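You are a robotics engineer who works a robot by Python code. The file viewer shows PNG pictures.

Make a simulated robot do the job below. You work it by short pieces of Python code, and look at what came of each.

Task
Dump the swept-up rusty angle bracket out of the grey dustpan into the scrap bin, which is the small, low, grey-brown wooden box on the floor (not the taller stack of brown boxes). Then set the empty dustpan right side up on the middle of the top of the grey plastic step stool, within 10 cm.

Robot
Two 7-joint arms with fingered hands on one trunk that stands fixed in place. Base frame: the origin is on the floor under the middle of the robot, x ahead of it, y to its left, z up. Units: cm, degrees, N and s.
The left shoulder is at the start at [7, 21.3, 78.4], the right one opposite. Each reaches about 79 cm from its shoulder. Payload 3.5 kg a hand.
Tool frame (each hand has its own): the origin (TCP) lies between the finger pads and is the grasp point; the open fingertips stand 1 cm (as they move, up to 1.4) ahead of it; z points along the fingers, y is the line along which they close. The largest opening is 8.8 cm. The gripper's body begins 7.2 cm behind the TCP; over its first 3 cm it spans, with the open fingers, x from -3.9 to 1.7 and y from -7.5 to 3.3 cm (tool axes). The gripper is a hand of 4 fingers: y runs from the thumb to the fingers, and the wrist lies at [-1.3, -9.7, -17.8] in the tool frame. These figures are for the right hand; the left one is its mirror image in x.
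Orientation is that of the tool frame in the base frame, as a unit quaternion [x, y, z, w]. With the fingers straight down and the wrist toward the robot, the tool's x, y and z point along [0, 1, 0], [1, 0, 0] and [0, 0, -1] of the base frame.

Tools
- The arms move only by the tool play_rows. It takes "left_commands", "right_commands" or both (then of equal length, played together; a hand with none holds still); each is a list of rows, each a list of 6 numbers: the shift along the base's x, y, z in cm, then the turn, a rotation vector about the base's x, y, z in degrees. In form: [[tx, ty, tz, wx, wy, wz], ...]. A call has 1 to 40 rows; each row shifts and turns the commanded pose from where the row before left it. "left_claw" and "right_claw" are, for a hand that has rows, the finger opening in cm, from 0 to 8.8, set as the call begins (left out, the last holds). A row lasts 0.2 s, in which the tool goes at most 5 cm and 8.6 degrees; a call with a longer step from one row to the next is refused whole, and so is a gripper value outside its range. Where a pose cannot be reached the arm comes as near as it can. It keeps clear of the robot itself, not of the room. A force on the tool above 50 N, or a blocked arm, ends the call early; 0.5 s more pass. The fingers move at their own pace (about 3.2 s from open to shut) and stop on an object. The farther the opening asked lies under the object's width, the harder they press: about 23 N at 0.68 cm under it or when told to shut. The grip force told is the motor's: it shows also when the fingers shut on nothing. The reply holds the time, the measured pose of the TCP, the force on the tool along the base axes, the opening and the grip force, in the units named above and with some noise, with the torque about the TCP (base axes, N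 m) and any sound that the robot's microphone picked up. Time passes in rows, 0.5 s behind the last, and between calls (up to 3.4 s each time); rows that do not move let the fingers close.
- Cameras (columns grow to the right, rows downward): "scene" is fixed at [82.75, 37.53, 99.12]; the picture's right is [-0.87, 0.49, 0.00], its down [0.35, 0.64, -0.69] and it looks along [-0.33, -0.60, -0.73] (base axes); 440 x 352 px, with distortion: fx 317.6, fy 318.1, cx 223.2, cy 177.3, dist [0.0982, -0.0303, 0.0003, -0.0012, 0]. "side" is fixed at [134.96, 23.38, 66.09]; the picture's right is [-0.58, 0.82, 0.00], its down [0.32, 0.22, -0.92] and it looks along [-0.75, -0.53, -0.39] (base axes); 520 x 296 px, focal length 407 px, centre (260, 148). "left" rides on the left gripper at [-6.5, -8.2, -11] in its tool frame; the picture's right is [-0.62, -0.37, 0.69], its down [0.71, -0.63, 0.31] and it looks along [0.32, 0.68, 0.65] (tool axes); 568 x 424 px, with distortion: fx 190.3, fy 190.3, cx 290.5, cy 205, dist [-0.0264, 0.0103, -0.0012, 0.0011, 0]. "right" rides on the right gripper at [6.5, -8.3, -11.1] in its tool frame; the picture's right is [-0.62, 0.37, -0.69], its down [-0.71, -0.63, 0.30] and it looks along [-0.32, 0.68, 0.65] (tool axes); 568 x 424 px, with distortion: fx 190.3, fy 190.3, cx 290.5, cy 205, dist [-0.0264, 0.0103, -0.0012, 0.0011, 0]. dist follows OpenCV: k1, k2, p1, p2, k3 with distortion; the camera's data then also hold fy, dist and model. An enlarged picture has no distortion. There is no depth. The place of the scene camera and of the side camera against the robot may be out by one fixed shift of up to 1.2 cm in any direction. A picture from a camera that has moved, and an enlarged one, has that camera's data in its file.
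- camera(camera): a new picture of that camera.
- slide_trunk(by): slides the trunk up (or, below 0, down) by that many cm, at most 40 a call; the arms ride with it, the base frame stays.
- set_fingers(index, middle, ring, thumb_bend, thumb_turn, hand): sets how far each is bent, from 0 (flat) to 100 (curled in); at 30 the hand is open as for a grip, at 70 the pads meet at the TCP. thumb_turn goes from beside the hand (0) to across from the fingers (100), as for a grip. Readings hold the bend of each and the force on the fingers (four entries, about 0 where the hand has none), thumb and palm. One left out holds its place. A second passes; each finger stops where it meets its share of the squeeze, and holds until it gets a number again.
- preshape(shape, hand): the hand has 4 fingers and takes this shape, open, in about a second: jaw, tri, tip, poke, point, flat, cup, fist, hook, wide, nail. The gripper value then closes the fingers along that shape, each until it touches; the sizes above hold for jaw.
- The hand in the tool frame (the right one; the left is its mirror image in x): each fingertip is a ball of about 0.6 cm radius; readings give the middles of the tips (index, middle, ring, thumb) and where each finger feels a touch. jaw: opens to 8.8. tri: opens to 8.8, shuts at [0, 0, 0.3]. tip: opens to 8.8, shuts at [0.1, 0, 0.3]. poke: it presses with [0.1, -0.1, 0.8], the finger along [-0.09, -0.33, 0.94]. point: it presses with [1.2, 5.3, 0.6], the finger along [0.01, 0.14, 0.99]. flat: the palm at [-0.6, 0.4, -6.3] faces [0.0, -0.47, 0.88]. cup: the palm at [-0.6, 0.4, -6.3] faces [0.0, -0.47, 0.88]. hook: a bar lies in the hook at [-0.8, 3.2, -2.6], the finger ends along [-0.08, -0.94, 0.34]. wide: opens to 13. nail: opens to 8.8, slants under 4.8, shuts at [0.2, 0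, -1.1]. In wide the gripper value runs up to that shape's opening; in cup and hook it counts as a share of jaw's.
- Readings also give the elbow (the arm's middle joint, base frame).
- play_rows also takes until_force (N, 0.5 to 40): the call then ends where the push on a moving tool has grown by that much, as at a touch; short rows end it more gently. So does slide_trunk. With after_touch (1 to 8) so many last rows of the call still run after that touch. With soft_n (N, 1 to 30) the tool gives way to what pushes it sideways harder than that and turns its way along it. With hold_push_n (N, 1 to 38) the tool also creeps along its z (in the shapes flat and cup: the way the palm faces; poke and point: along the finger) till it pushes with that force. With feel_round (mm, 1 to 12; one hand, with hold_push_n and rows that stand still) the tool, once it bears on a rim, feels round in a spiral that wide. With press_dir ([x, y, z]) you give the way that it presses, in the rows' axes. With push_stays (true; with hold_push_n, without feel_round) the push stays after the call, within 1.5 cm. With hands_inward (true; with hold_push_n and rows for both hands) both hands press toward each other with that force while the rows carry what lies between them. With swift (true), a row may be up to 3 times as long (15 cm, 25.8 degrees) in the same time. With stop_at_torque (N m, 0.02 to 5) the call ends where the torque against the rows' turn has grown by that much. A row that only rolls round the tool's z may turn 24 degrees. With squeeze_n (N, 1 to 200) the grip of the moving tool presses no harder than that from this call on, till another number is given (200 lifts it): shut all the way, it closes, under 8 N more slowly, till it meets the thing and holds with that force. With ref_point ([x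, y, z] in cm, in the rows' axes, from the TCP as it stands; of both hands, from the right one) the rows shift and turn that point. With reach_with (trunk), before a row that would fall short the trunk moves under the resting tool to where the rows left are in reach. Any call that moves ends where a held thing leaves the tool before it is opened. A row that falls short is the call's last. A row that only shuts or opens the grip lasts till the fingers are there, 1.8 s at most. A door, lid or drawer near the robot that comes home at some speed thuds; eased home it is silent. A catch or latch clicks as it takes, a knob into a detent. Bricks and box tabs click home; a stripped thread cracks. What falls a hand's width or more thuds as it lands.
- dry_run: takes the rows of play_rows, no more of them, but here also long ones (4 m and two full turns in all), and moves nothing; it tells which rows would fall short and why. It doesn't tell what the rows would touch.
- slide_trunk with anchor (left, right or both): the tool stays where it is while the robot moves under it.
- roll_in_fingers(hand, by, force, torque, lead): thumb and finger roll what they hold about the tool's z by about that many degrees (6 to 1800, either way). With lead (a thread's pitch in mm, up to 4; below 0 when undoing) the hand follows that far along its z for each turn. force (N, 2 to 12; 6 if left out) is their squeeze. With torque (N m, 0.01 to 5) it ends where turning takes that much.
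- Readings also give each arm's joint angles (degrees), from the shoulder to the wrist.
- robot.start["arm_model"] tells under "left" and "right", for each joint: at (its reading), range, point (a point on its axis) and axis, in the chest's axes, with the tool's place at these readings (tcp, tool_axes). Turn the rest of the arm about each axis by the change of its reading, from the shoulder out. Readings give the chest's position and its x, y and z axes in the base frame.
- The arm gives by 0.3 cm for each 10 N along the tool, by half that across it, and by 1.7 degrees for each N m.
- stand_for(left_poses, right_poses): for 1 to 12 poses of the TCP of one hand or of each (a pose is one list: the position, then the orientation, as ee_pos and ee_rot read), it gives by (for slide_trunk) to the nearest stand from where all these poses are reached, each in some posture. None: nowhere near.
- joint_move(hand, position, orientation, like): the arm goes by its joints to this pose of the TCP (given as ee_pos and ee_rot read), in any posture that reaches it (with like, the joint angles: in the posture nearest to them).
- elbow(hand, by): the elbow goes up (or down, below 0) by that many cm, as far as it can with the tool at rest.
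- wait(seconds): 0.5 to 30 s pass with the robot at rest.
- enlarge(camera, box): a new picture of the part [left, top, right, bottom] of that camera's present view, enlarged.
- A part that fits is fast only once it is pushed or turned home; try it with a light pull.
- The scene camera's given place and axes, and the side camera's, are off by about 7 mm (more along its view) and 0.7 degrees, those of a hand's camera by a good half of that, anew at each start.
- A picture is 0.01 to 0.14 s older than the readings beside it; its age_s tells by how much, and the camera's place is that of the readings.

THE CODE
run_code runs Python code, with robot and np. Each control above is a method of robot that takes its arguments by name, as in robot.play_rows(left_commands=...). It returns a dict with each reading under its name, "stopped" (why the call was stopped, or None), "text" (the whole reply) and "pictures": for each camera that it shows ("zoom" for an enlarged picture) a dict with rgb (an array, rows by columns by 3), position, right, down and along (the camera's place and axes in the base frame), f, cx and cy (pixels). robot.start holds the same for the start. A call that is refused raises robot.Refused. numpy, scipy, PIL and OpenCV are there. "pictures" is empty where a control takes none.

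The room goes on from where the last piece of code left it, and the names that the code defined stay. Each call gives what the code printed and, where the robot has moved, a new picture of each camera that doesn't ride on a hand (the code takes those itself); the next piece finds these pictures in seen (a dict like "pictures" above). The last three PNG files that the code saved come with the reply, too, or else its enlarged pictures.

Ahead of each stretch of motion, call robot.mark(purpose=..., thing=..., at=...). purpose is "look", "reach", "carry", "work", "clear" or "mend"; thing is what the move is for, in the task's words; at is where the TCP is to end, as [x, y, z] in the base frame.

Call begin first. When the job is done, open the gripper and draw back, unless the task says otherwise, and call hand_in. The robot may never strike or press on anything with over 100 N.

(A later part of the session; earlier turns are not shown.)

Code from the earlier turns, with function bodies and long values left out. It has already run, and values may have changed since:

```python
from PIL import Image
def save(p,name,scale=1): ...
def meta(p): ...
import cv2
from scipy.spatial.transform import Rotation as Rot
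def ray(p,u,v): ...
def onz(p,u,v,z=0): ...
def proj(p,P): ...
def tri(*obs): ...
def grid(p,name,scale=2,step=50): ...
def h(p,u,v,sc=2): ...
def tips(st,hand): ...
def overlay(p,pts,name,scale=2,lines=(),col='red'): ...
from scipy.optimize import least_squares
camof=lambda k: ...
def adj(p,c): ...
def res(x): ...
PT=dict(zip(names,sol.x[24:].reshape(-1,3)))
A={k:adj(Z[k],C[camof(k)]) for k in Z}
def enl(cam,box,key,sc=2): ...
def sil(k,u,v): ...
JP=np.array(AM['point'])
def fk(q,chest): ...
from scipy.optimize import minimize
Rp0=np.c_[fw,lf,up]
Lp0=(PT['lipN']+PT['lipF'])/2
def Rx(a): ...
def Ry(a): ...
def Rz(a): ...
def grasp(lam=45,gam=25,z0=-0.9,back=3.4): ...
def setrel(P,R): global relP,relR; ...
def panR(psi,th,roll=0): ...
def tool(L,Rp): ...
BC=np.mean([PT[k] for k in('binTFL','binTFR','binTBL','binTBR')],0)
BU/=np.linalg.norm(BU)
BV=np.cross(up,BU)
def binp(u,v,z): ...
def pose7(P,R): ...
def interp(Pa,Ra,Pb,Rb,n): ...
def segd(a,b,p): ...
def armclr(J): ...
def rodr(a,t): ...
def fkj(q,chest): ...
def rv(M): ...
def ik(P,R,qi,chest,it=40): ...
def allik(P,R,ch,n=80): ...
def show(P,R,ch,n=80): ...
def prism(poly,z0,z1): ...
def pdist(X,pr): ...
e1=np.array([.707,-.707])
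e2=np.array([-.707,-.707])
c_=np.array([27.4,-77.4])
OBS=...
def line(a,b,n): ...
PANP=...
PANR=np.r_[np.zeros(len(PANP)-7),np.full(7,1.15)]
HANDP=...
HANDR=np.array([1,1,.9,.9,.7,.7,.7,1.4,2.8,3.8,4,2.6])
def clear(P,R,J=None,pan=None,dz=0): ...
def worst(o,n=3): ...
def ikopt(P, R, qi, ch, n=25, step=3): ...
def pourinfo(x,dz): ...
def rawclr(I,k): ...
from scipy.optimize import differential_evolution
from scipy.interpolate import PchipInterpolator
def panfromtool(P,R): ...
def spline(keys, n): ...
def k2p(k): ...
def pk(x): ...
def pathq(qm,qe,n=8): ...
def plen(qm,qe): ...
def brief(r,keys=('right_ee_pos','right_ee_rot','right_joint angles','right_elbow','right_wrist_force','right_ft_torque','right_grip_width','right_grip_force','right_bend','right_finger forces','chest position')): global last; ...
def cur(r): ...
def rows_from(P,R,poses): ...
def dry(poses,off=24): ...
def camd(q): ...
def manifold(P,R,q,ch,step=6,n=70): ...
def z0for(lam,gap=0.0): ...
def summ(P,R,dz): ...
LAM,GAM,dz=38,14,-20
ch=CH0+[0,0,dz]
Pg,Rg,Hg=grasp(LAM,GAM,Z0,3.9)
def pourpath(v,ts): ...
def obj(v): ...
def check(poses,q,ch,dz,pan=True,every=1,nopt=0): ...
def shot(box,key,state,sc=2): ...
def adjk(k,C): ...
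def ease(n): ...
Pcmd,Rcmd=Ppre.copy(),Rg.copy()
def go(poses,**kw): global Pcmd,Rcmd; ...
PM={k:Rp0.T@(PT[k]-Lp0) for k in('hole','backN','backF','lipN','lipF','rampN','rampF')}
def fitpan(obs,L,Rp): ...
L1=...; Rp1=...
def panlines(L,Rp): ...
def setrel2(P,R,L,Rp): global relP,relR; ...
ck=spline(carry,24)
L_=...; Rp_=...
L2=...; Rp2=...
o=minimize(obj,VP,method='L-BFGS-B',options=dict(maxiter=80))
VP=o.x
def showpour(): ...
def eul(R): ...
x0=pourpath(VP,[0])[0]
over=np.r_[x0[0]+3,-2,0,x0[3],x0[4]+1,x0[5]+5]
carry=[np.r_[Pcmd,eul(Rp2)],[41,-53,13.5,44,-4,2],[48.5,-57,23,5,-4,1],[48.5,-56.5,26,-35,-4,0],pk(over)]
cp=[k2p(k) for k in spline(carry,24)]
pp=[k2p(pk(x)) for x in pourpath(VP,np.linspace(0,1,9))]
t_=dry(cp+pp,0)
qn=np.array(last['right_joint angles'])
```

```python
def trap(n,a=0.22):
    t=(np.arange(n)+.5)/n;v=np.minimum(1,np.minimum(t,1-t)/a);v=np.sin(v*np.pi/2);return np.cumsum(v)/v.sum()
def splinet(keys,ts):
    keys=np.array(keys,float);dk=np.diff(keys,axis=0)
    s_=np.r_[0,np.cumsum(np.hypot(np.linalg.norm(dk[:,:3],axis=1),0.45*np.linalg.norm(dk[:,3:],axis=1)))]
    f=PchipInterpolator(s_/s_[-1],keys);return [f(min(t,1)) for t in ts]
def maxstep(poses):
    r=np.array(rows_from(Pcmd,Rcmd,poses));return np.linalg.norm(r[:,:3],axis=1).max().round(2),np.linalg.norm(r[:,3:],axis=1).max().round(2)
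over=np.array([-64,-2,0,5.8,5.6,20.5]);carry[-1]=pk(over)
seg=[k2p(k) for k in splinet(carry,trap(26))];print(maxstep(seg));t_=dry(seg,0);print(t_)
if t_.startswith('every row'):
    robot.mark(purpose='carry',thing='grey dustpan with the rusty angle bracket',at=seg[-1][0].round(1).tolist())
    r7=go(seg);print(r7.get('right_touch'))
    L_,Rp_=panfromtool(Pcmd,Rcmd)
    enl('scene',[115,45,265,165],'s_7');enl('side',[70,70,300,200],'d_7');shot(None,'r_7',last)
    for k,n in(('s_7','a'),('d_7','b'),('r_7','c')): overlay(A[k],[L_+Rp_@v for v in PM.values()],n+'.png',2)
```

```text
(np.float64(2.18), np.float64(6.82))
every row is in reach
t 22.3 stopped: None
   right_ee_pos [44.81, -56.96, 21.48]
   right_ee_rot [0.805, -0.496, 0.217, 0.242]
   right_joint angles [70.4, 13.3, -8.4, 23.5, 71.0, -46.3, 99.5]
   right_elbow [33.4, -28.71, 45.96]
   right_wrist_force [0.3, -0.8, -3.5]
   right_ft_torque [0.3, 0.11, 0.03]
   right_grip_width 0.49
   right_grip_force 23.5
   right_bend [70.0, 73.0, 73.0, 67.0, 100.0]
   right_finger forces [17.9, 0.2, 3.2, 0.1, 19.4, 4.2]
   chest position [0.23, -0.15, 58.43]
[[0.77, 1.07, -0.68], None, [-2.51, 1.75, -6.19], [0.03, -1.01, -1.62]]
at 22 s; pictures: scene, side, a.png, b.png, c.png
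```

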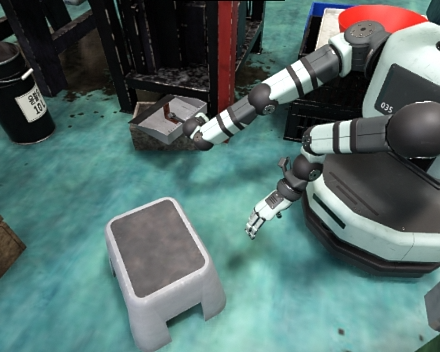

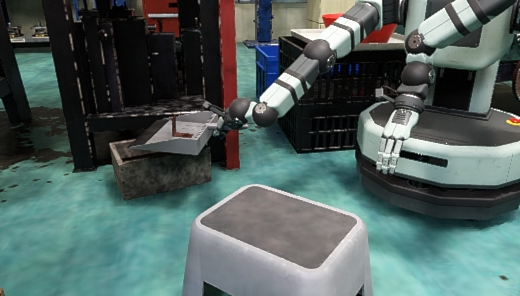

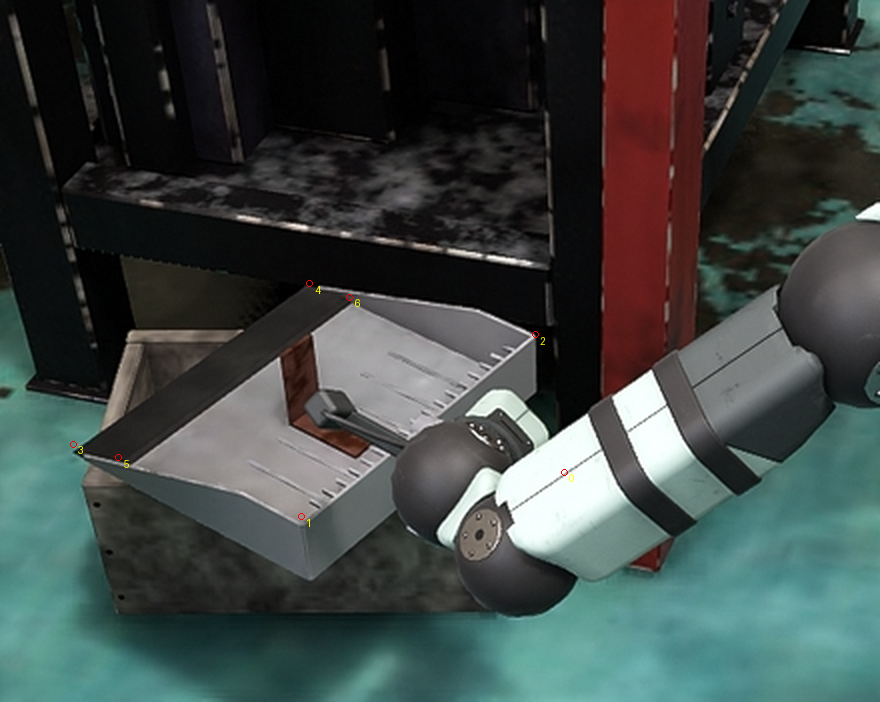

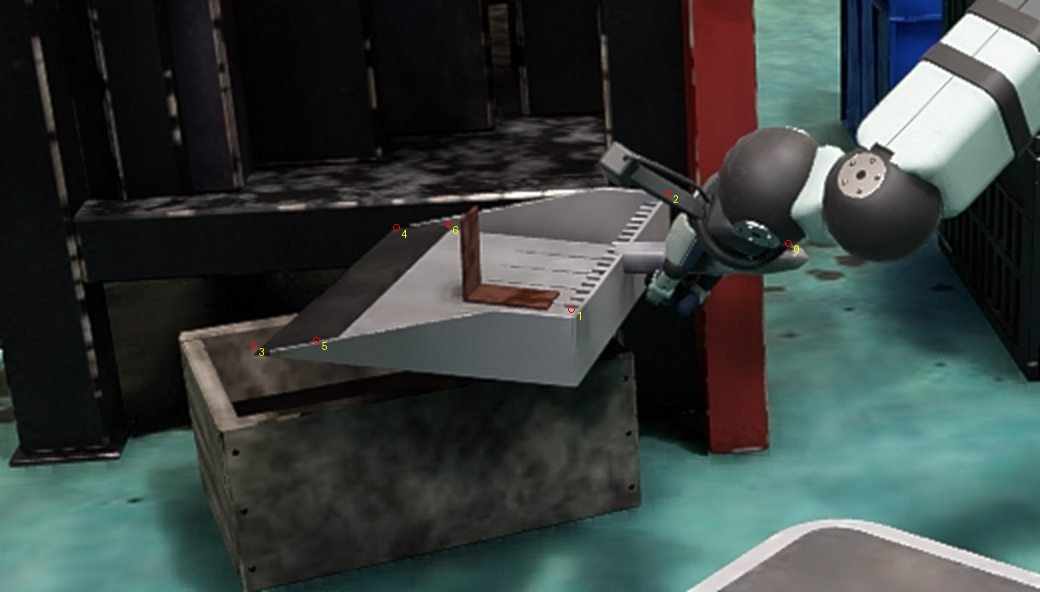

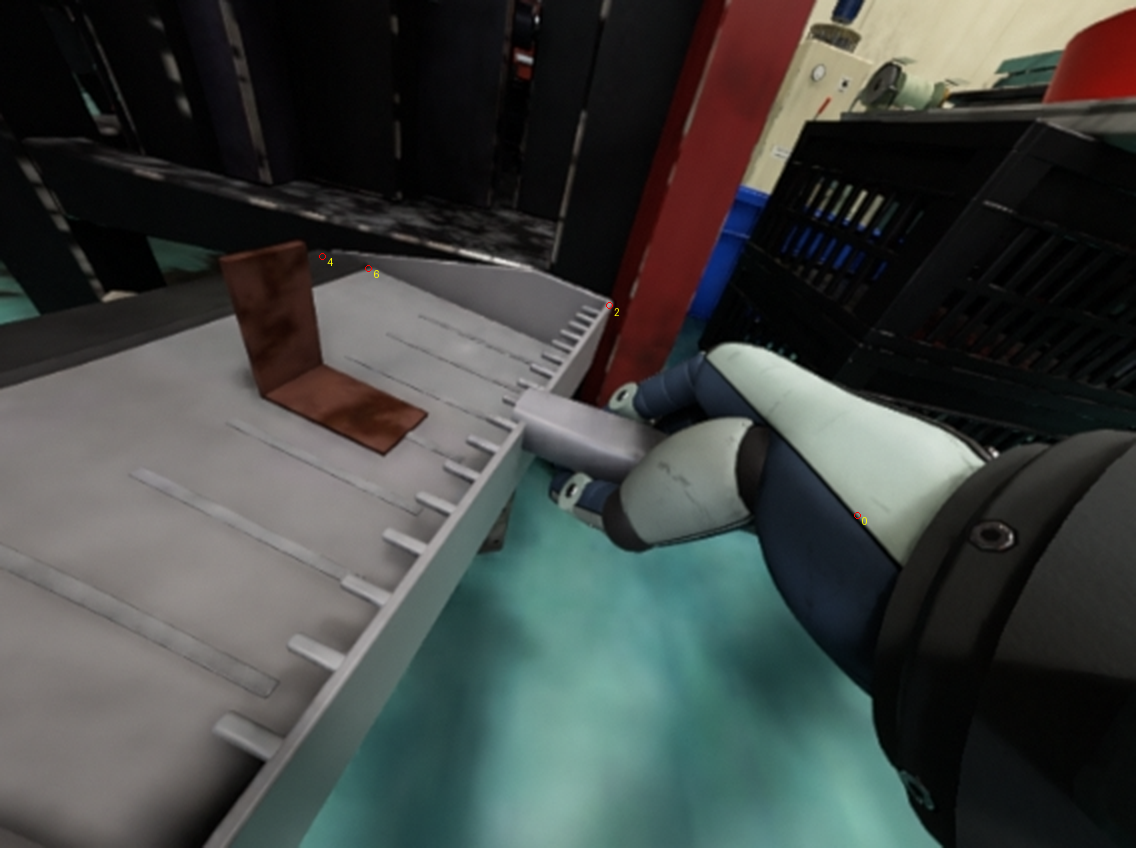

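```python
L3,Rp3=fitpan([('s_7','backF',535,336),('s_7','backN',304,524),('s_7','lipF',309,287),('s_7','lipN',73,452),('d_7','backN',575,317),('d_7','lipN',254,353),('d_7','lipF',398,230),('r_7','backF',610,302)],L_,Rp_)
print('lip uv',(L3-BC)@BU,(L3-BC)@BV, 'pred',L_)
setrel2(Pcmd,Rcmd,L3,Rp3)
def land(I):
    Rp=I['Rp'];n=Rp[:,2];dh=np.r_[n[:2],0]/max(1e-6,np.linalg.norm(n[:2]));fl=0.65*(I['L'][2]-12.6)*min(1,I['tilt']/35)
    X=[I['L']+Rp[:,1]*s_+d_*dh for s_ in(0,9*np.tan(np.radians(I['a']))) for d_ in(2.5,2.5+fl)]
    return np.array([[(p-BC)@BU,(p-BC)@BV] for p in X])
def obj(v):
    tot=0
    for x in pourpath(v,np.linspace(0,1,9)):
        I=pourinfo(x,dz);X=np.vstack([I['P']+HANDP@I['R'].T,I['L']+PANP@I['Rp'].T]);rr=np.r_[HANDR,PANR];uv=land(I)
        cl={k:(pdist(X,OBS[k])-rr).min() for k in('post','leg','shelf','rackin','bin')}
        c=np.r_[(9-abs(I['a']))*.5,2.0-np.abs(uv[:,1]).max(),6.3-np.abs(uv[:,0]).max(),56.0-I['reach'],cl['bin']-3.0,cl['post']-4,cl['leg']-4,cl['shelf']-2.8,cl['rackin']-3]
        tot+=0.15*x[5]+0.001*x[2]**2+3*(np.maximum(0,-c)**2).sum()
    return tot
o=minimize(obj,VP,method='L-BFGS-B',options=dict(maxiter=100));VP=o.x;print(o.fun,VP.reshape(3,5).round(1))
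for x in pourpath(VP,np.linspace(0,1,13)):
    I=pourinfo(x,dz);uv=land(I);print(x.round(1),'reach',I['reach'].round(1),'a',I['a'].round(0),'u',uv[:,0].min().round(1),uv[:,0].max().round(1),'v',uv[:,1].min().round(1),uv[:,1].max().round(1),worst(clear(I['P'],I['R'],None,(I['L'],I['Rp']),dz),4))
pp=[k2p(pk(x)) for x in pourpath(VP,np.linspace(0,1,20))]
Pc,Rc=Pcmd,Rcmd;print(dry(pp,0));qn=np.array(last['right_joint angles']);check(pp,qn,ch,dz,every=3)
p=shot([0,0,400,170],'r_8',last);q_=dict(p);q_['rgb']=(255*(np.asarray(p['rgb'])/255.)**0.5)
overlay(q_,[PT['shelfL'],PT['shelfR'],[42.3,-104.4,20],[29.8,-101.3,20]],'a.png',2,[line([27.2,-77.65,20],[27.2,-77.65,60],3),line([29.3,-65.9,20],[29.3,-65.9,45],3)])
```

```text
fit L [ 55.51 -78.16  20.26] psi,th,roll [-63.7  -1.6   1. ] max res 0.19
lip uv 5.794298936874008 5.9076808972707955 pred [ 55.36488833 -78.43305338  20.5       ]
42.75716406852601 [[-68.   -1.    4.2   2.1  16.1]
 [-75.6  -9.8   2.5   6.8  16.5]
 [ -4.7  16.   -0.6  -1.6  17.1]]
[-68.   10.   -1.    4.2   2.1  16.1] reach 56.1 a -6.0 u 5.4 6.4 v -0.9 0.3 bin:3.2(pan) post:3.9(pan) shelf:4.1(pan) rackin:9.6(pan)
[-68.7  14.3  -2.3   3.9   2.8  16.2] reach 56.1 a -9.0 u 4.6 6.2 v -0.9 0.9 bin:3.0(pan) post:4.3(pan) shelf:4.8(pan) leg:10.1(pan)
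[-68.3  18.7  -3.    3.6   3.3  16.2] reach 56.1 a -9.0 u 4.3 6.1 v -0.7 1.4 bin:2.9(pan) post:4.3(pan) shelf:5.2(pan) leg:10.2(pan)
[-66.9  23.   -3.3   3.3   3.6  16.3] reach 56.0 a -8.0 u 4.2 6.1 v -0.3 1.8 bin:3.0(pan) post:3.9(pan) shelf:5.3(pan) leg:9.9(pan)
[-64.3  27.3  -3.1   2.9   3.8  16.4] reach 55.9 a -6.0 u 4.2 6.2 v 0.0 2.1 bin:3.1(pan) post:3.4(pan) shelf:5.1(pan) leg:9.3(pan)
[-60.7  31.7  -2.4   2.5   3.7  16.5] reach 55.9 a -4.0 u 4.2 6.3 v 0.4 2.2 bin:3.3(pan) post:3.6(pan) shelf:4.7(pan) leg:8.3(pan)
[-55.9  36.   -1.2   2.1   3.5  16.5] reach 56.0 a -2.0 u 4.2 6.5 v 0.8 2.3 bin:3.6(pan) shelf:4.1(pan) post:4.9(pan) leg:6.9(pan)
[-50.1  40.3   0.5   1.7   3.1  16.6] reach 56.1 a 1.0 u 4.0 6.5 v 1.3 2.3 shelf:3.4(pan) bin:3.9(pan) leg:4.9(pan) post:5.3(hand)
[-43.2  44.7   2.6   1.3   2.5  16.7] reach 56.3 a 3.0 u 3.7 6.4 v 1.5 2.5 shelf:2.7(pan) leg:3.4(pan) bin:3.8(pan) post:5.2(pan)
[-35.2  49.    5.2   0.8   1.8  16.8] reach 56.4 a 5.0 u 3.3 6.1 v 1.8 2.5 shelf:1.8(pan) bin:3.6(pan) post:5.1(pan) rackin:5.3(pan)
[-26.1  53.3   8.4   0.4   0.8  16.9] reach 56.5 a 6.0 u 2.6 5.5 v 1.4 2.9 shelf:1.6(pan) rackin:3.4(pan) bin:3.4(pan) leg:5.9(hand)
[-15.9  57.7  11.9  -0.1  -0.3  17. ] reach 56.3 a 7.0 u 1.7 4.7 v 0.8 3.2 shelf:1.9(pan) rackin:2.3(pan) bin:3.1(pan) leg:6.3(pan)
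[-4.7 62.  16.  -0.6 -1.6 17.1] reach 56.0 a 8.0 u 0.4 3.4 v 0.1 3.0 rackin:2.3(pan) shelf:2.8(pan) bin:2.8(pan) post:5.9(pan)
every row is in reach
0 [ 43. -60.  22.] [ 72.  19. -18.  23.  56. -64. 100.] 0.0 cam 17.3 el [ 32. -32.  47.] bin:3.2(pan) post:3.9(pan) shelf:4.1(pan)
3 [ 44. -59.  25.] [ 79.  20. -20.  26.  54. -71.  94.] 0.0 cam 17.1 el [ 33. -33.  51.] bin:2.9(pan) post:4.4(pan) shelf:5.1(pan)
6 [ 43. -60.  29.] [ 86.  23. -23.  30.  52. -73.  83.] 0.0 cam 16.8 el [ 33. -34.  54.] bin:3.1(pan) post:3.5(pan) shelf:5.2(pan)
9 [ 41. -63.  32.] [ 91.  26. -27.  34.  48. -72.  71.] 0.0 cam 16.4 el [ 33. -35.  56.] bin:3.5(pan) shelf:4.3(pan) post:4.4(pan)
12 [ 39. -67.  34.] [ 94.  29. -33.  37.  41. -67.  57.] 0.0 cam 15.9 el [ 32. -37.  58.] shelf:3.0(pan) leg:3.6(pan) bin:3.8(pan)
15 [ 37. -73.  36.] [ 97.  32. -38.  39.  32. -55.  42.] 0.0 cam 15.3 el [ 31. -39.  59.] shelf:1.6(pan) bin:3.5(pan) rackin:4.3(pan)
18 [ 37. -79.  38.] [102.  36. -43.  45.  21. -34.  26.] 0.0 cam 14.9 el [ 30. -40.  61.] shelf:2.1(pan) rackin:2.2(pan) bin:2.9(pan)
19 [ 37. -81.  39.] [104.  37. -45.  47.  16. -26.  20.] 0.0 cam 14.8 el [ 29. -41.  62.] rackin:2.3(pan) shelf:2.8(pan) bin:2.8(pan)
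at 22 s; pictures: scene, side, r_8.png, a.png
```

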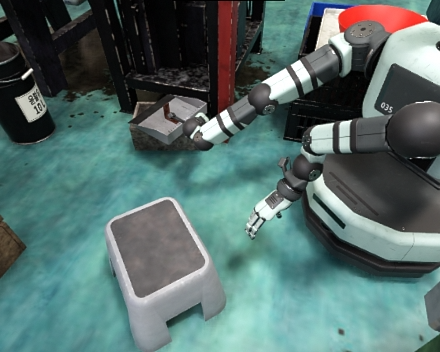

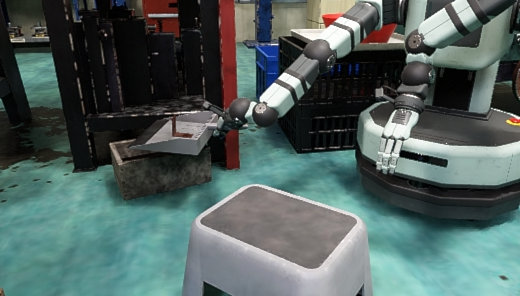

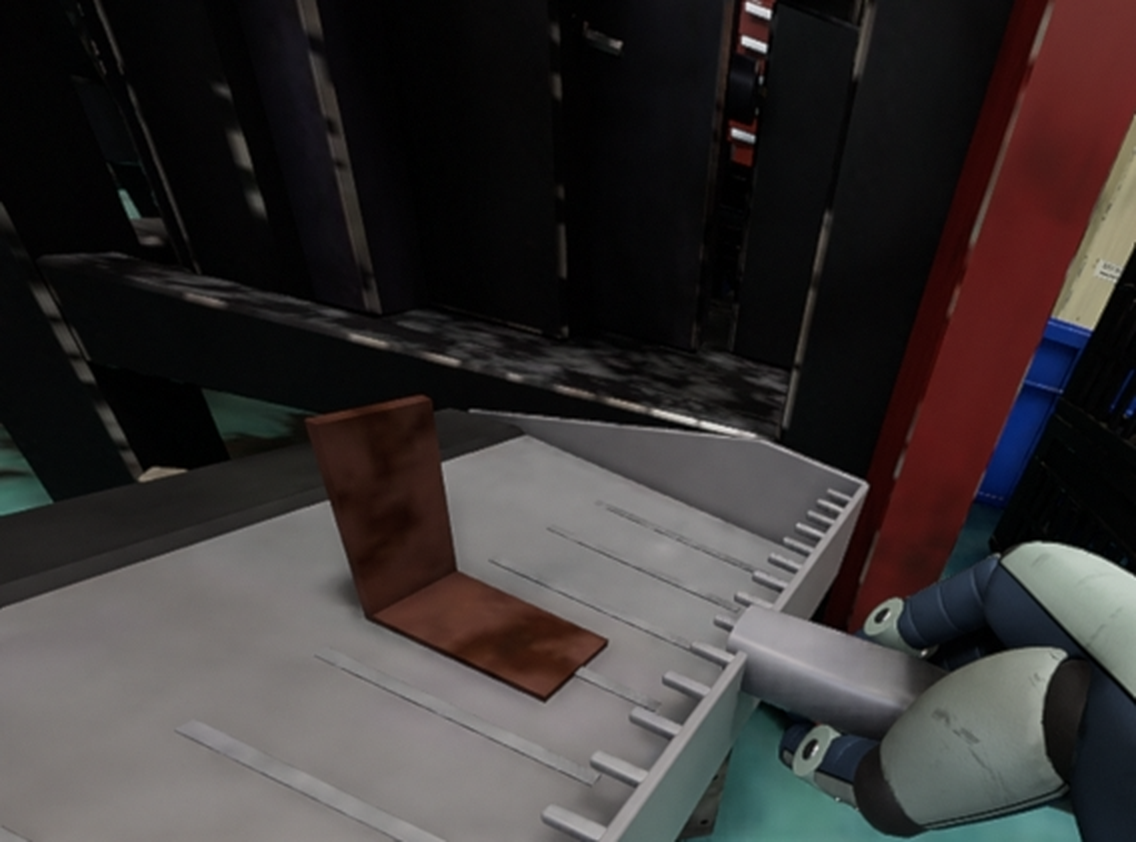

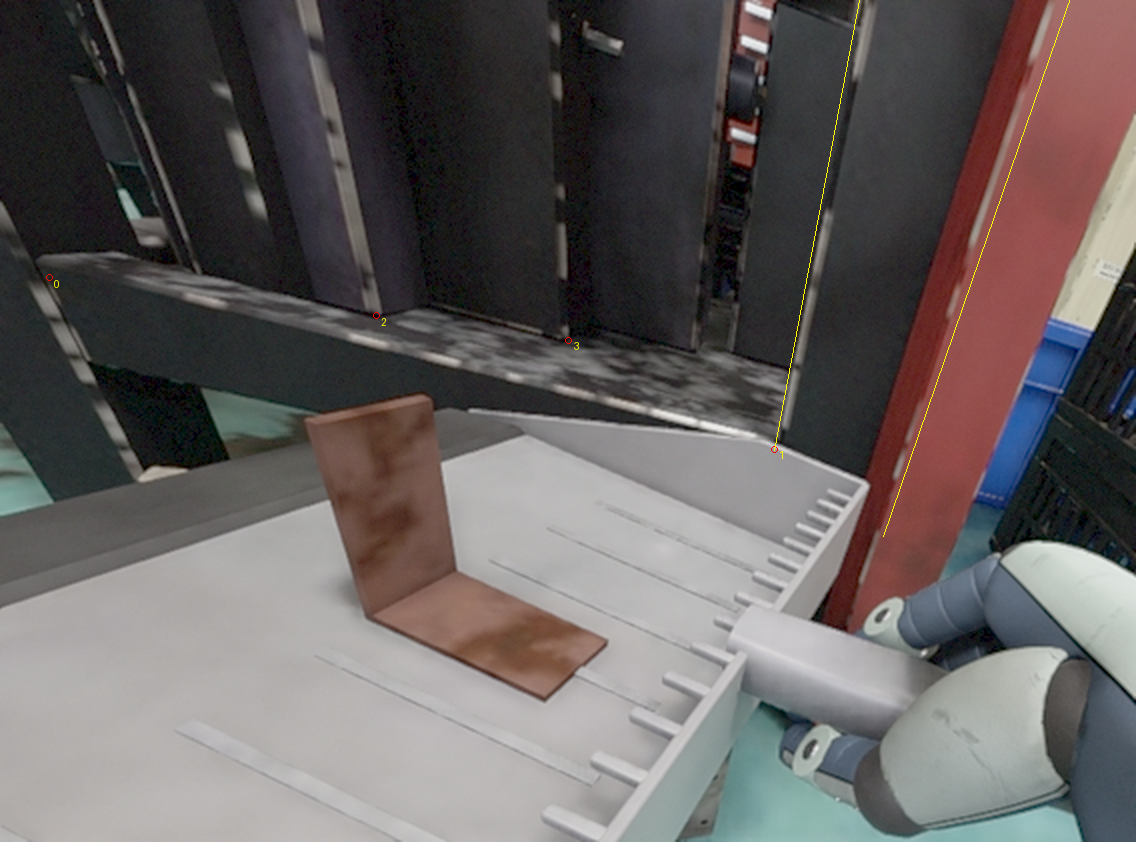

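```python
OBS['shelf']=prism([c_,c_+42*e1,c_+42*e1+40*e2,c_+40*e2],-1,20.8)
PK=[[-66,10,-0.5,4.7,4.3,17.2],[-67,19,-2,3.8,3.7,16.3],[-64.5,27.3,-2.5,3.1,3.7,16.4],[-56,36,-1.2,2.1,3.4,16.5],[-46,43,1.7,1.5,2.7,16.7]]
keys=[np.r_[Pcmd,eul(Rp3)]]+[pk(np.array(x,float)) for x in PK]
seg=[k2p(k) for k in splinet(keys,trap(20,0.15))];seg+=seg[-1:]*2;print(maxstep(seg));t_=dry(seg,0);print(t_)
check(seg,qn,ch,dz,every=3)
mn=min(min(v[0] for v in clear(P,R,None,panfromtool(P,R),dz).values()) for P,R in seg);print('min',mn)
if t_.startswith('every row') and mn>2.4:
    robot.mark(purpose='work',thing='dump the rusty angle bracket from the dustpan into the scrap bin',at=seg[-1][0].round(1).tolist())
    r8=go(seg);print('\n'.join(l for l in r8['text'].split('\n') if not l.startswith('left')))
    L_,Rp_=panfromtool(Pcmd,Rcmd)
    enl('scene',[115,45,265,165],'s_9');enl('side',[70,50,330,198],'d_9');shot(None,'r_9',last)
    for k,n in(('s_9','a'),('d_9','b'),('r_9','c')): overlay(A[k],[L_+Rp_@v for v in PM.values()],n+'.png',2)
```

```text
(np.float64(1.21), np.float64(3.48))
every row is in reach
0 [ 45. -57.  22.] [ 70.  13. -10.  23.  69. -49. 101.] 0.0 cam 17.2 el [ 33. -29.  46.] post:6.0(pan) bin:7.2(pan) shelf:7.7(pan)
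3 [ 44. -58.  23.] [ 75.  16. -13.  26.  64. -57.  95.] 0.0 cam 17.2 el [ 33. -30.  48.] bin:4.7(pan) post:5.1(pan) shelf:6.3(pan)
6 [ 44. -59.  25.] [ 79.  20. -19.  27.  57. -68.  91.] 0.0 cam 17.1 el [ 33. -32.  51.] bin:3.3(pan) post:4.4(pan) shelf:5.5(pan)
9 [ 43. -61.  29.] [ 84.  23. -24.  28.  51. -75.  84.] 0.0 cam 16.8 el [ 33. -34.  53.] bin:3.2(pan) post:3.7(pan) shelf:5.2(pan)
12 [ 42. -63.  31.] [ 89.  25. -27.  32.  48. -74.  74.] 0.0 cam 16.5 el [ 33. -35.  56.] bin:3.4(pan) post:4.0(pan) shelf:4.5(pan)
15 [ 40. -65.  33.] [ 93.  27. -29.  35.  45. -70.  65.] 0.0 cam 16.2 el [ 33. -36.  57.] shelf:3.7(pan) bin:3.8(pan) post:5.6(hand)
18 [ 39. -67.  34.] [ 94.  29. -33.  36.  41. -67.  57.] 0.0 cam 15.9 el [ 32. -37.  58.] shelf:3.0(pan) leg:3.7(pan) bin:3.9(pan)
21 [ 39. -68.  34.] [ 94.  29. -33.  36.  41. -67.  57.] 0.0 cam 15.8 el [ 32. -37.  58.] shelf:2.9(pan) leg:3.6(pan) bin:3.9(pan)
min 2.9
t 26.7 stopped: None
   right_ee_pos [39.0, -67.7, 34.19]
   right_ee_rot [0.93, -0.352, -0.096, 0.053]
   right_joint angles [96.0, 29.1, -32.8, 37.8, 41.2, -65.8, 56.1]
   right_elbow [32.11, -37.08, 58.4]
   right_wrist_force [0.4, -0.2, -2.0]
   right_ft_torque [0.11, 0.1, 0.0]
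   right_grip_width 0.43
   right_grip_force 23.2
   right_bend [72.0, 73.0, 73.0, 68.0, 100.0]
   right_finger forces [16.6, 0.0, 1.7, 0.0, 15.3, 4.0]
   chest position [0.22, -0.19, 58.43]
time: 26.7
right_ee_pos: [39.0, -67.7, 34.19]
right_ee_rot: [0.93, -0.352, -0.096, 0.053]
right_wrist_force: [0.4, -0.2, -2.0]
right_mean force: [0.23, 0.28, -2.3]
right_ft_torque: [0.11, 0.1, 0.0]
right_grip_width: 0.43
right_grip_force: 23.2
right_shape: jaw
right_bend: [72.0, 73.0, 73.0, 68.0, 100.0]
right_finger forces: [16.6, 0.0, 1.7, 0.0, 15.3, 4.0]
right_fingertips: [[0.5, 0.31, 0.06], [-0.83, -0.18, 0.0], [-2.32, -0.36, -0.19], [0.01, -0.52, 0.05]]
right_touch: [[0.56, 0.38, -0.5], -, [-2.44, 1.69, -6.02], [0.17, -1.21, -2.42]]
right_joint angles: [96.0, 29.1, -32.8, 37.8, 41.2, -65.8, 56.1]
right_elbow: [32.11, -37.08, 58.4]
right joints allow a turn about the tool's z of: [10.0, -150.0]
trunk travel left (down, up): [-14.7, 69.3]
chest position: [0.22, -0.19, 58.43]
chest axes: [[1.0, 0.0, -0.0038], [0.0, 1.0, 0.0024], [0.0038, -0.0024, 1.0]]
heard: thud
at 27 s; pictures: scene, side, a.png, b.png, c.png
```

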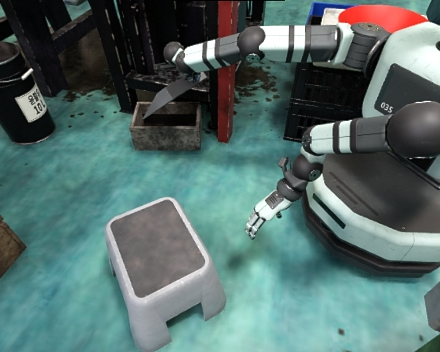

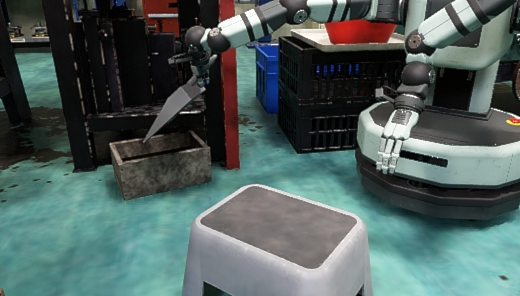

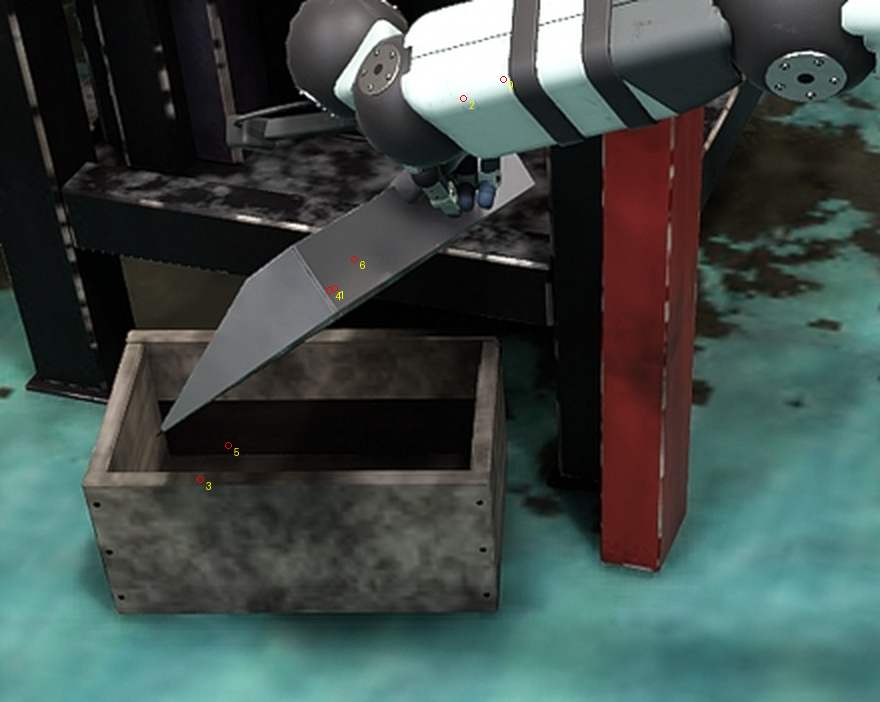

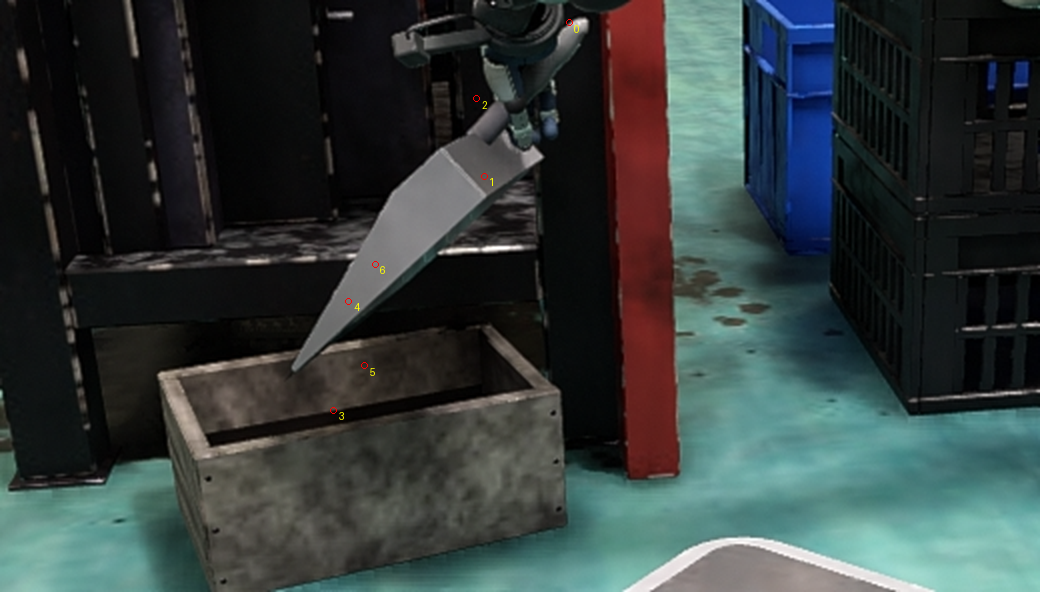

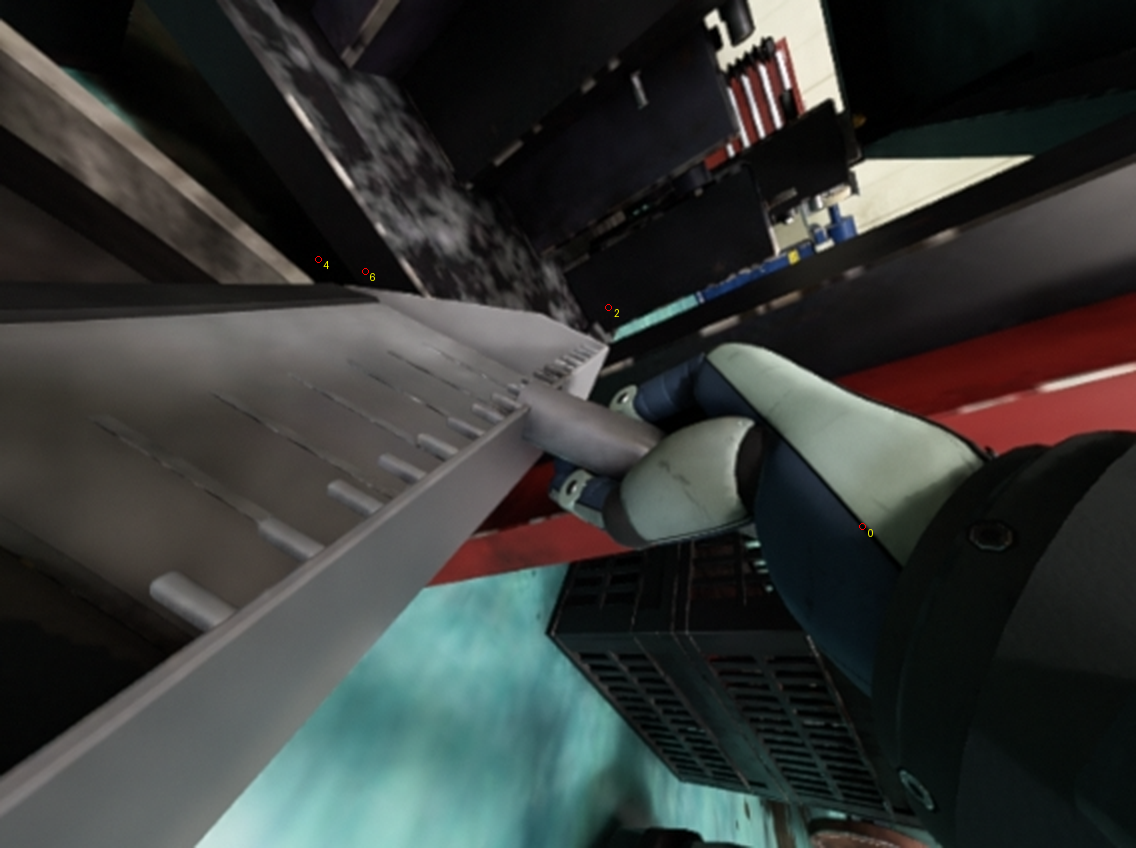

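```python
PM['backNb']=np.array([-21.5,12.12,0]);PM['backFb']=np.array([-21.5,-12.12,0])
L4,Rp4=fitpan([('s_9','backN',296,245),('s_9','backNb',339,312),('s_9','backFb',535,184),('s_9','lipN',158,436),('d_9','backN',443,149),('d_9','backNb',485,196),('d_9','backFb',543,157),('d_9','lipN',286,379),('r_9','backF',607,347)],L_,Rp_)
print('lip uv',(L4-BC)@BU,(L4-BC)@BV,worst(clear(Pcmd,Rcmd,None,(L4,Rp4),dz),5))
def bright(p,name,g=0.5,sc=2):
    q=dict(p);q['rgb']=255*(np.asarray(p['rgb'])/255.)**g;save(q,name,sc)
bright(enl('scene',[122,80,212,152],'s_10'),'a.png');bright(shot([0,0,230,180],'r_10',last),'b.png');bright(enl('side',[80,110,240,200],'d_10'),'c.png')
for n in 'abc': Image.open(n+'.png').save(n+'2.png')
```

```text
fit L [ 50.13 -80.14  17.18] psi,th,roll [-50.9  41.4  -9.9] max res 0.24
lip uv 1.9982273811974822 1.621336681590198 shelf:2.4(pan) bin:2.9(pan) leg:3.7(pan) post:5.5(hand) rackin:7.9(pan)
at 27 s; pictures: a2.png, b2.png, c2.png
```

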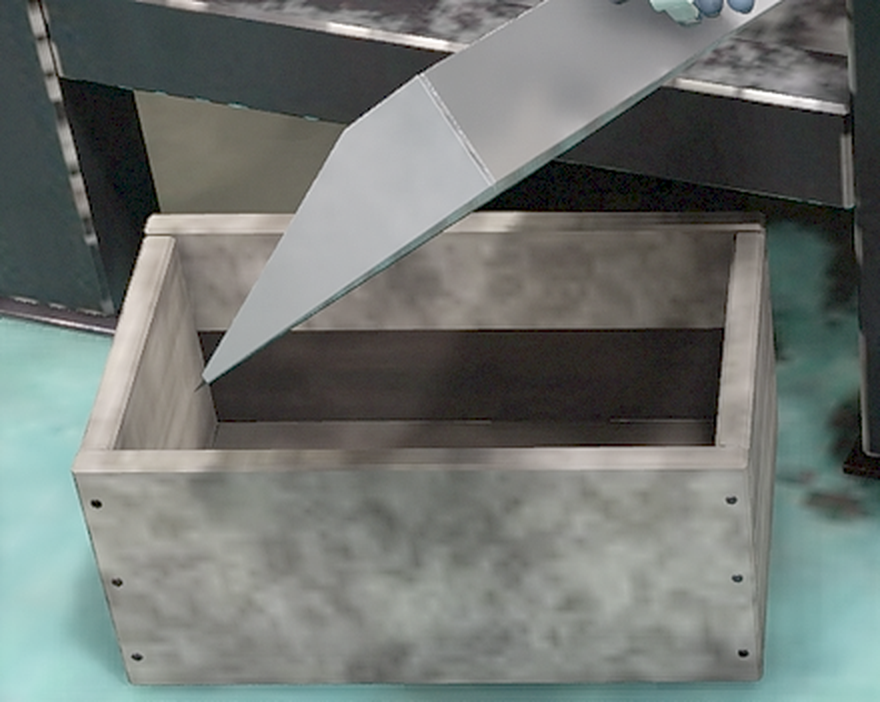

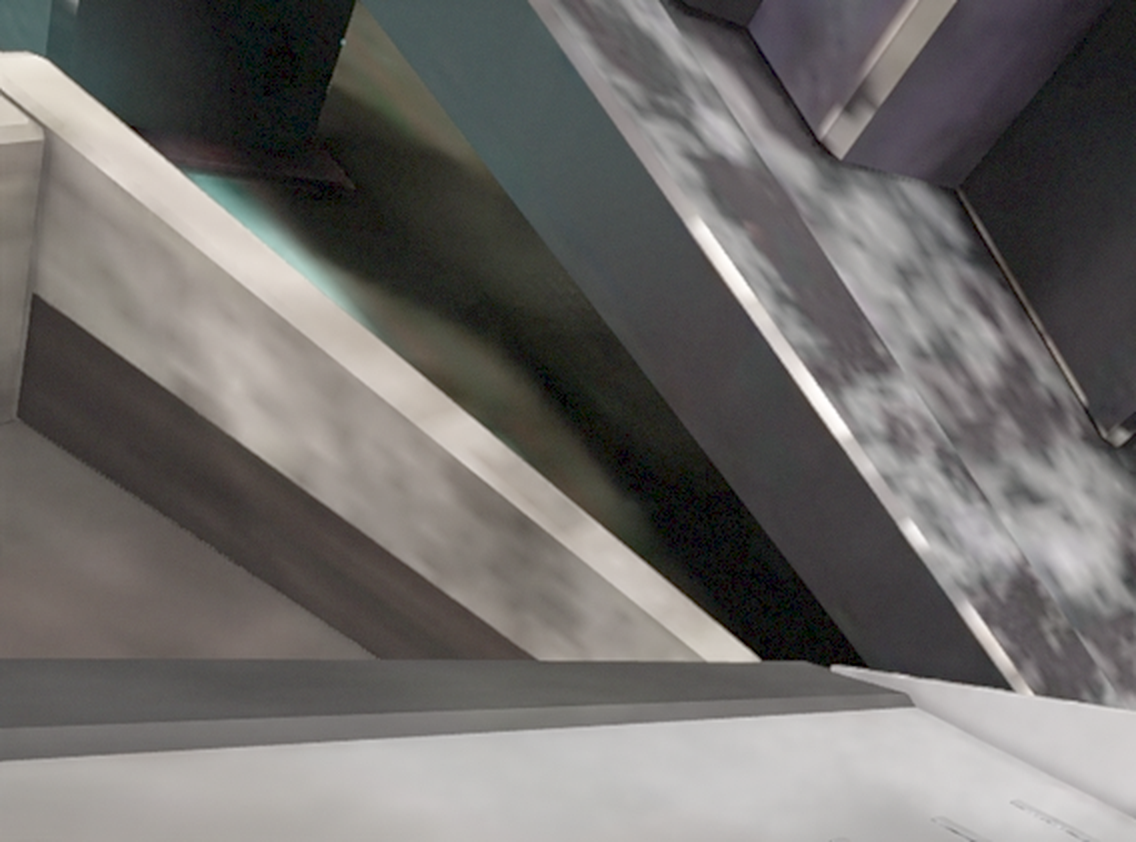

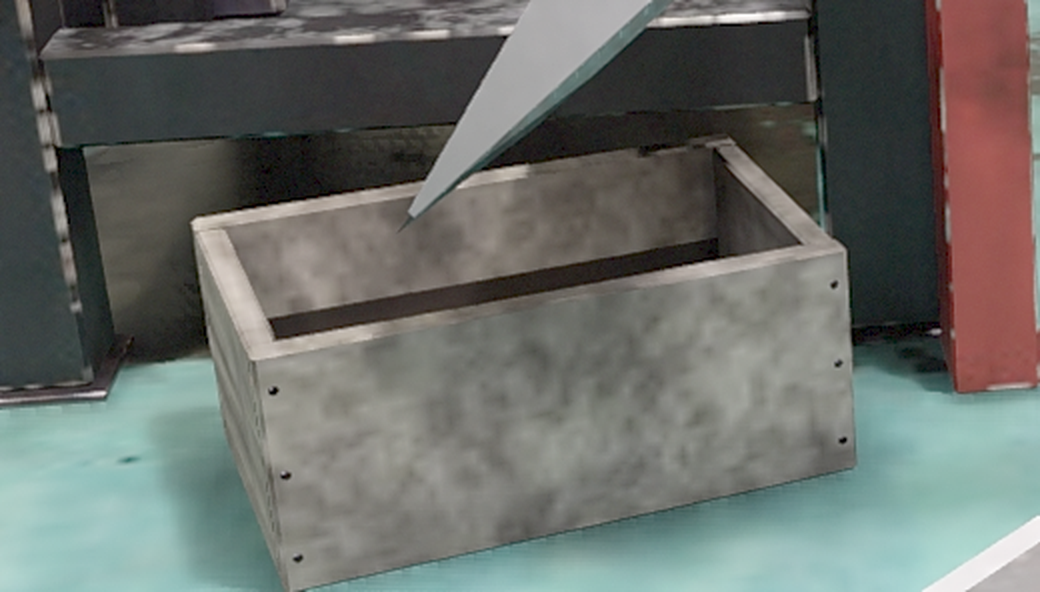

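```python
setrel2(Pcmd,Rcmd,L4,Rp4)
cam0=A['r_9']
def camat(P,R):
    M=R@Rcmd.T;q=dict(cam0);q['position']=P+M@(cam0['position']-Pcmd)
    for a in('right','down','along'):q[a]=M@cam0[a]
    return q
def vismap(P,R):
    c=camat(P,R);L,Rp=panfromtool(P,R);o=c['position'];out=[]
    hull=cv2.convexHull(np.float32([[(p-o)@c['right']/max(.5,(p-o)@c['along']),(p-o)@c['down']/max(.5,(p-o)@c['along'])] for p in L+PANP[:-7]@Rp.T]))
    for v in np.arange(-7,7.1,2):
        s_=''
        for u in np.arange(12,-12.1,-1.5):
            X=binp(u,v,2);w=X-o;px=proj(c,X)[0];rim=X+(o-X)*(10.6/(o[2]-2))
            if not(0<px[0]<568 and 0<px[1]<424):s_+='o'
            elif cv2.pointPolygonTest(hull,(float(w@c['right']/(w@c['along'])),float(w@c['down']/(w@c['along']))),False)>=0:s_+='p'
            elif px[0]>300 and px[1]>172:s_+='h'
            elif abs((rim-BC)@BU)>13.5 or abs((rim-BC)@BV)>8.4:s_+='w'
            else:s_+='.'
        out.append(s_)
    return out,o
cand=[np.r_[Pcmd,eul(Rp4)],[41,-65,35,-35,41,-8],[43,-63,35.5,-20,40,-8],[45,-60,36,-5,38,-6],[48,-55,36,10,30,-4]]
ms=[vismap(*k2p(np.array(k,float))) for k in cand]
for i in range(8):print('   '.join(m[0][i] for m in ms))
print([m[1].round(0).tolist() for m in ms])
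for k in cand: P,R=k2p(np.array(k,float));print(worst(clear(P,R,None,panfromtool(P,R),dz)))
```

```text
o....pppppppppppp   ....ppppppppppppp   ppppppppppppppppp   ppppppppppppppppp   pppppp...........
oo..ppppppppppppp   ...pppppppppppppp   ppppppppppppppppp   ppppppppppppppppp   ppppppp..........
ooopppppppppppppp   ...pppppppppppppp   ppppppppppppppppp   ppppppppppppppppp   pppppppp.........
ooooppppppppppppp   ...pppppppppppppp   ppppppppppppppppp   ppppppppppppppppp   ppppppppp........
ooooopppppppppppp   ..ppppppppppppppp   ppppppppppppppppp   ppppppppppppppppp   ppppppppppwwwwwww
ooooooppppppppppp   ..ppppppppppppppp   ppppppppppppppppp   ppppppppppppppppp   pppppppppppwwwwww
ooooooopppppppppp   wpppppppppppppppp   ppppppppppppppppp   ppppppppppppppppp   ppppppppppppwwwww
ooooooooppppppppp   opppppppppppppppp   ppppppppppppppppp   ppppppppppppppppp   pppppppppppppwwww
[[52.0, -66.0, 43.0], [53.0, -59.0, 43.0], [53.0, -54.0, 44.0], [52.0, -49.0, 44.0], [50.0, -42.0, 45.0]]
shelf:2.4(pan) bin:2.9(pan) leg:3.7(pan)
bin:4.0(pan) post:7.6(pan) leg:7.7(pan)
bin:4.8(pan) post:9.2(pan) leg:12.2(pan)
bin:7.1(pan) post:11.4(pan) leg:17.8(pan)
stoolT:9.7(pan) stoolB:13.2(pan) post:15.0(pan)
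at 27 s; pictures: none, as the robot has not moved
```

```python
HP=np.float32([[545,455],[560,420],[610,395],[720,342],[790,365],[990,450],[1136,425],[1136,848],[935,848],[880,760],[875,685],[790,600],[750,535],[630,552],[550,500]])/2
UU,VV=np.meshgrid(np.arange(12,-12.1,-1.5),np.arange(-7,7.1,2));FX=np.array([binp(u,v,2.5) for u,v in zip(UU.ravel(),VV.ravel())])
WT=(np.clip((UU+6)/10,0.15,1)*np.where(VV>-4,1,.2)).ravel()
from scipy.spatial import ConvexHull
HE=ConvexHull(PANP[:-7]).equations
def vis(P,R):
    c=camat(P,R);L,Rp=panfromtool(P,R);o=c['position'];px=proj(c,FX);code=np.full(len(FX),'.')
    rim=FX+(o-FX)*(10.1/(o[2]-2.5));code[(np.abs((rim-BC)@BU)>13.5)|(np.abs((rim-BC)@BV)>8.4)]='w'
    code[[cv2.pointPolygonTest(HP,(float(a),float(b)),False)>=0 for a,b in px]]='h'
    ol=Rp.T@(o-L);dl=(FX-o)@Rp;num=-(HE[:,:3]@ol+HE[:,3]);den=dl@HE[:,:3].T;t=num/den
    code[np.where(den<0,t,0).max(1)<np.where(den>0,t,1).min(1)]='p'
    code[(px[:,0]<3)|(px[:,0]>565)|(px[:,1]<3)|(px[:,1]>421)|((FX-o)@c['along']<1)]='o'
    return code.reshape(UU.shape),(WT*(code=='.')).sum()/WT.sum()
kc=np.r_[Pcmd,eul(Rp4)];kst=np.array([70,-24,32,60,0,0.])
dist=lambda a,b:np.hypot(np.linalg.norm((a-b)[:3]),0.35*np.linalg.norm((a-b)[3:]))
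def ob2(k,w):
    P,R=k2p(k);L,Rp=panfromtool(P,R);W=P+R@[-1.3,-9.7,-17.8]
    X=np.vstack([P+HANDP@R.T,L+PANP@Rp.T,W]);rr=np.r_[HANDR,PANR,6]
    pen=sum(max(0,4-(pdist(X,OBS[n])-rr).min()) for n in('post','leg','shelf','rackin','bin'))+max(0,np.linalg.norm(W-ch-JP[1])-55.5)
    return dist(kc,k)+dist(k,kst)-dist(kc,kst)-w*vis(P,R)[1]+10*pen
res_=[]
for lo,hi,w in((-55,-10,40),(-10,60,25),(-10,60,60)):
    o=differential_evolution(lambda k:ob2(k,w),[(36,62),(-80,-45),(28,55),(lo,hi),(0,70),(-35,20)],seed=2,maxiter=60,popsize=10,polish=False)
    k=o.x;P,R=k2p(k);res_.append((k,vis(P,R)));print(k.round(1),'detour',round(dist(kc,k)+dist(k,kst)-dist(kc,kst),1),'seen',round(res_[-1][1][1],2),worst(clear(P,R,None,panfromtool(P,R),dz)))
for i in range(8):print('   '.join(''.join(m[1][0][i]) for m in res_))
```

```text
[ 44.8 -54.8  37.2 -27.5  42.9 -33.9] detour 4.7 seen 0.66 bin:4.0(pan) post:9.6(pan) leg:17.4(pan)
[ 49.3 -59.7  39.4   4.9   4.9 -10.6] detour 5.7 seen 0.69 post:11.4(pan) leg:20.2(pan) stoolT:22.3(pan)
[ 51.  -74.7  38.6  -3.7   0.4 -25.3] detour 18.6 seen 1.0 post:9.6(hand) leg:13.6(pan) rackin:16.4(pan)
.................   .................   .................
.................   .................   .................
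................p   .................   .................
..............ppp   .................   .................
.............pppp   .................   .................
............ppppp   .................   .................
wwwwwwwwwwwpppppp   pwwwwwwwwwwwwwwww   .................
wwwwwwwwwpppppppp   ppwwwwwwwwwwwwwww   .................
at 27 s; pictures: none, as the robot has not moved
```

```python
kv=np.array([50.5,-67.5,37.5,2,1,-10.]);m=vis(*k2p(kv));print(round(m[1],2));print('\n'.join(''.join(x) for x in m[0]))
seg=[k2p(k) for k in splinet([kc,[43.5,-67,35.8,-34,28,-10],kv],trap(14,0.25))];print(maxstep(seg))
Pc,Rc=Pcmd,Rcmd;t_=dry(seg+[k2p(k) for k in spline([kv,[57,-47,36,32,-2,-3],kst],10)],0);print(t_)
qn=np.array(last['right_joint angles']);check(seg,qn,ch,dz,every=2)
mn=min(min(v[0] for v in clear(P,R,None,panfromtool(P,R),dz).values()) for P,R in seg);print('min',mn)
if t_.startswith('every row') and mn>2.3 and m[1]>0.75:
    robot.mark(purpose='carry',thing='empty grey dustpan to the step stool',at=[71,-24,25])
    r9=go(seg);print(r9.get('right_touch'),r9.get('heard'))
    L_,Rp_=panfromtool(Pcmd,Rcmd)
    enl('scene',[85,25,235,145],'s_11');enl('side',[30,10,260,140],'d_11');p=shot(None,'r_11',last)
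    for k,n in(('s_11','a'),('d_11','b')): overlay(A[k],[L_+Rp_@v for v in PM.values()],n+'.png',2)
    bright(p,'c.png',0.65)
```

```text
0.69
.................
.................
.................
.................
.................
.................
wwwwwwwwwwwwwwwww
wwwwwwwwwwwwwwwww
(np.float64(1.28), np.float64(5.98))
every row is in reach
0 [ 39. -68.  34.] [ 95.  29. -32.  38.  41. -65.  56.] 0.0 cam 15.9 el [ 32. -37.  59.] shelf:2.8(pan) bin:3.2(pan) leg:4.2(pan)
2 [ 41. -67.  35.] [103.  27. -26.  49.  45. -49.  55.] 0.0 cam 16.0 el [ 33. -36.  62.] bin:5.4(pan) shelf:6.1(pan) leg:6.4(pan)
4 [ 43. -67.  36.] [111.  26. -22.  61.  44. -30.  57.] 0.0 cam 16.0 el [ 32. -35.  66.] post:8.1(pan) bin:8.4(pan) leg:10.1(pan)
6 [ 45. -67.  36.] [118.  27. -20.  71.  40. -14.  59.] 0.0 cam 15.6 el [ 31. -36.  68.] post:8.8(pan) bin:11.4(pan) leg:14.1(pan)
8 [ 47. -67.  37.] [123.  29. -21.  78.  34.   1.  59.] 0.0 cam 15.0 el [ 30. -37.  70.] post:9.4(pan) bin:14.8(pan) leg:16.5(pan)
10 [ 49. -67.  37.] [127.  33. -24.  83.  24.  13.  55.] 0.0 cam 14.4 el [ 28. -38.  71.] post:10.3(pan) leg:16.2(pan) tray:17.2(upper)
12 [ 50. -67.  37.] [128.  36. -27.  84.  12.  21.  50.] 0.0 cam 14.2 el [ 27. -40.  71.] post:10.3(hand) leg:16.0(pan) tray:17.2(upper)
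13 [ 51. -68.  38.] [129.  37. -27.  84.  10.  22.  49.] 0.0 cam 14.1 el [ 26. -40.  71.] post:10.1(hand) leg:16.0(pan) tray:17.2(upper)
min 2.8
at 27 s; pictures: scene, side
```

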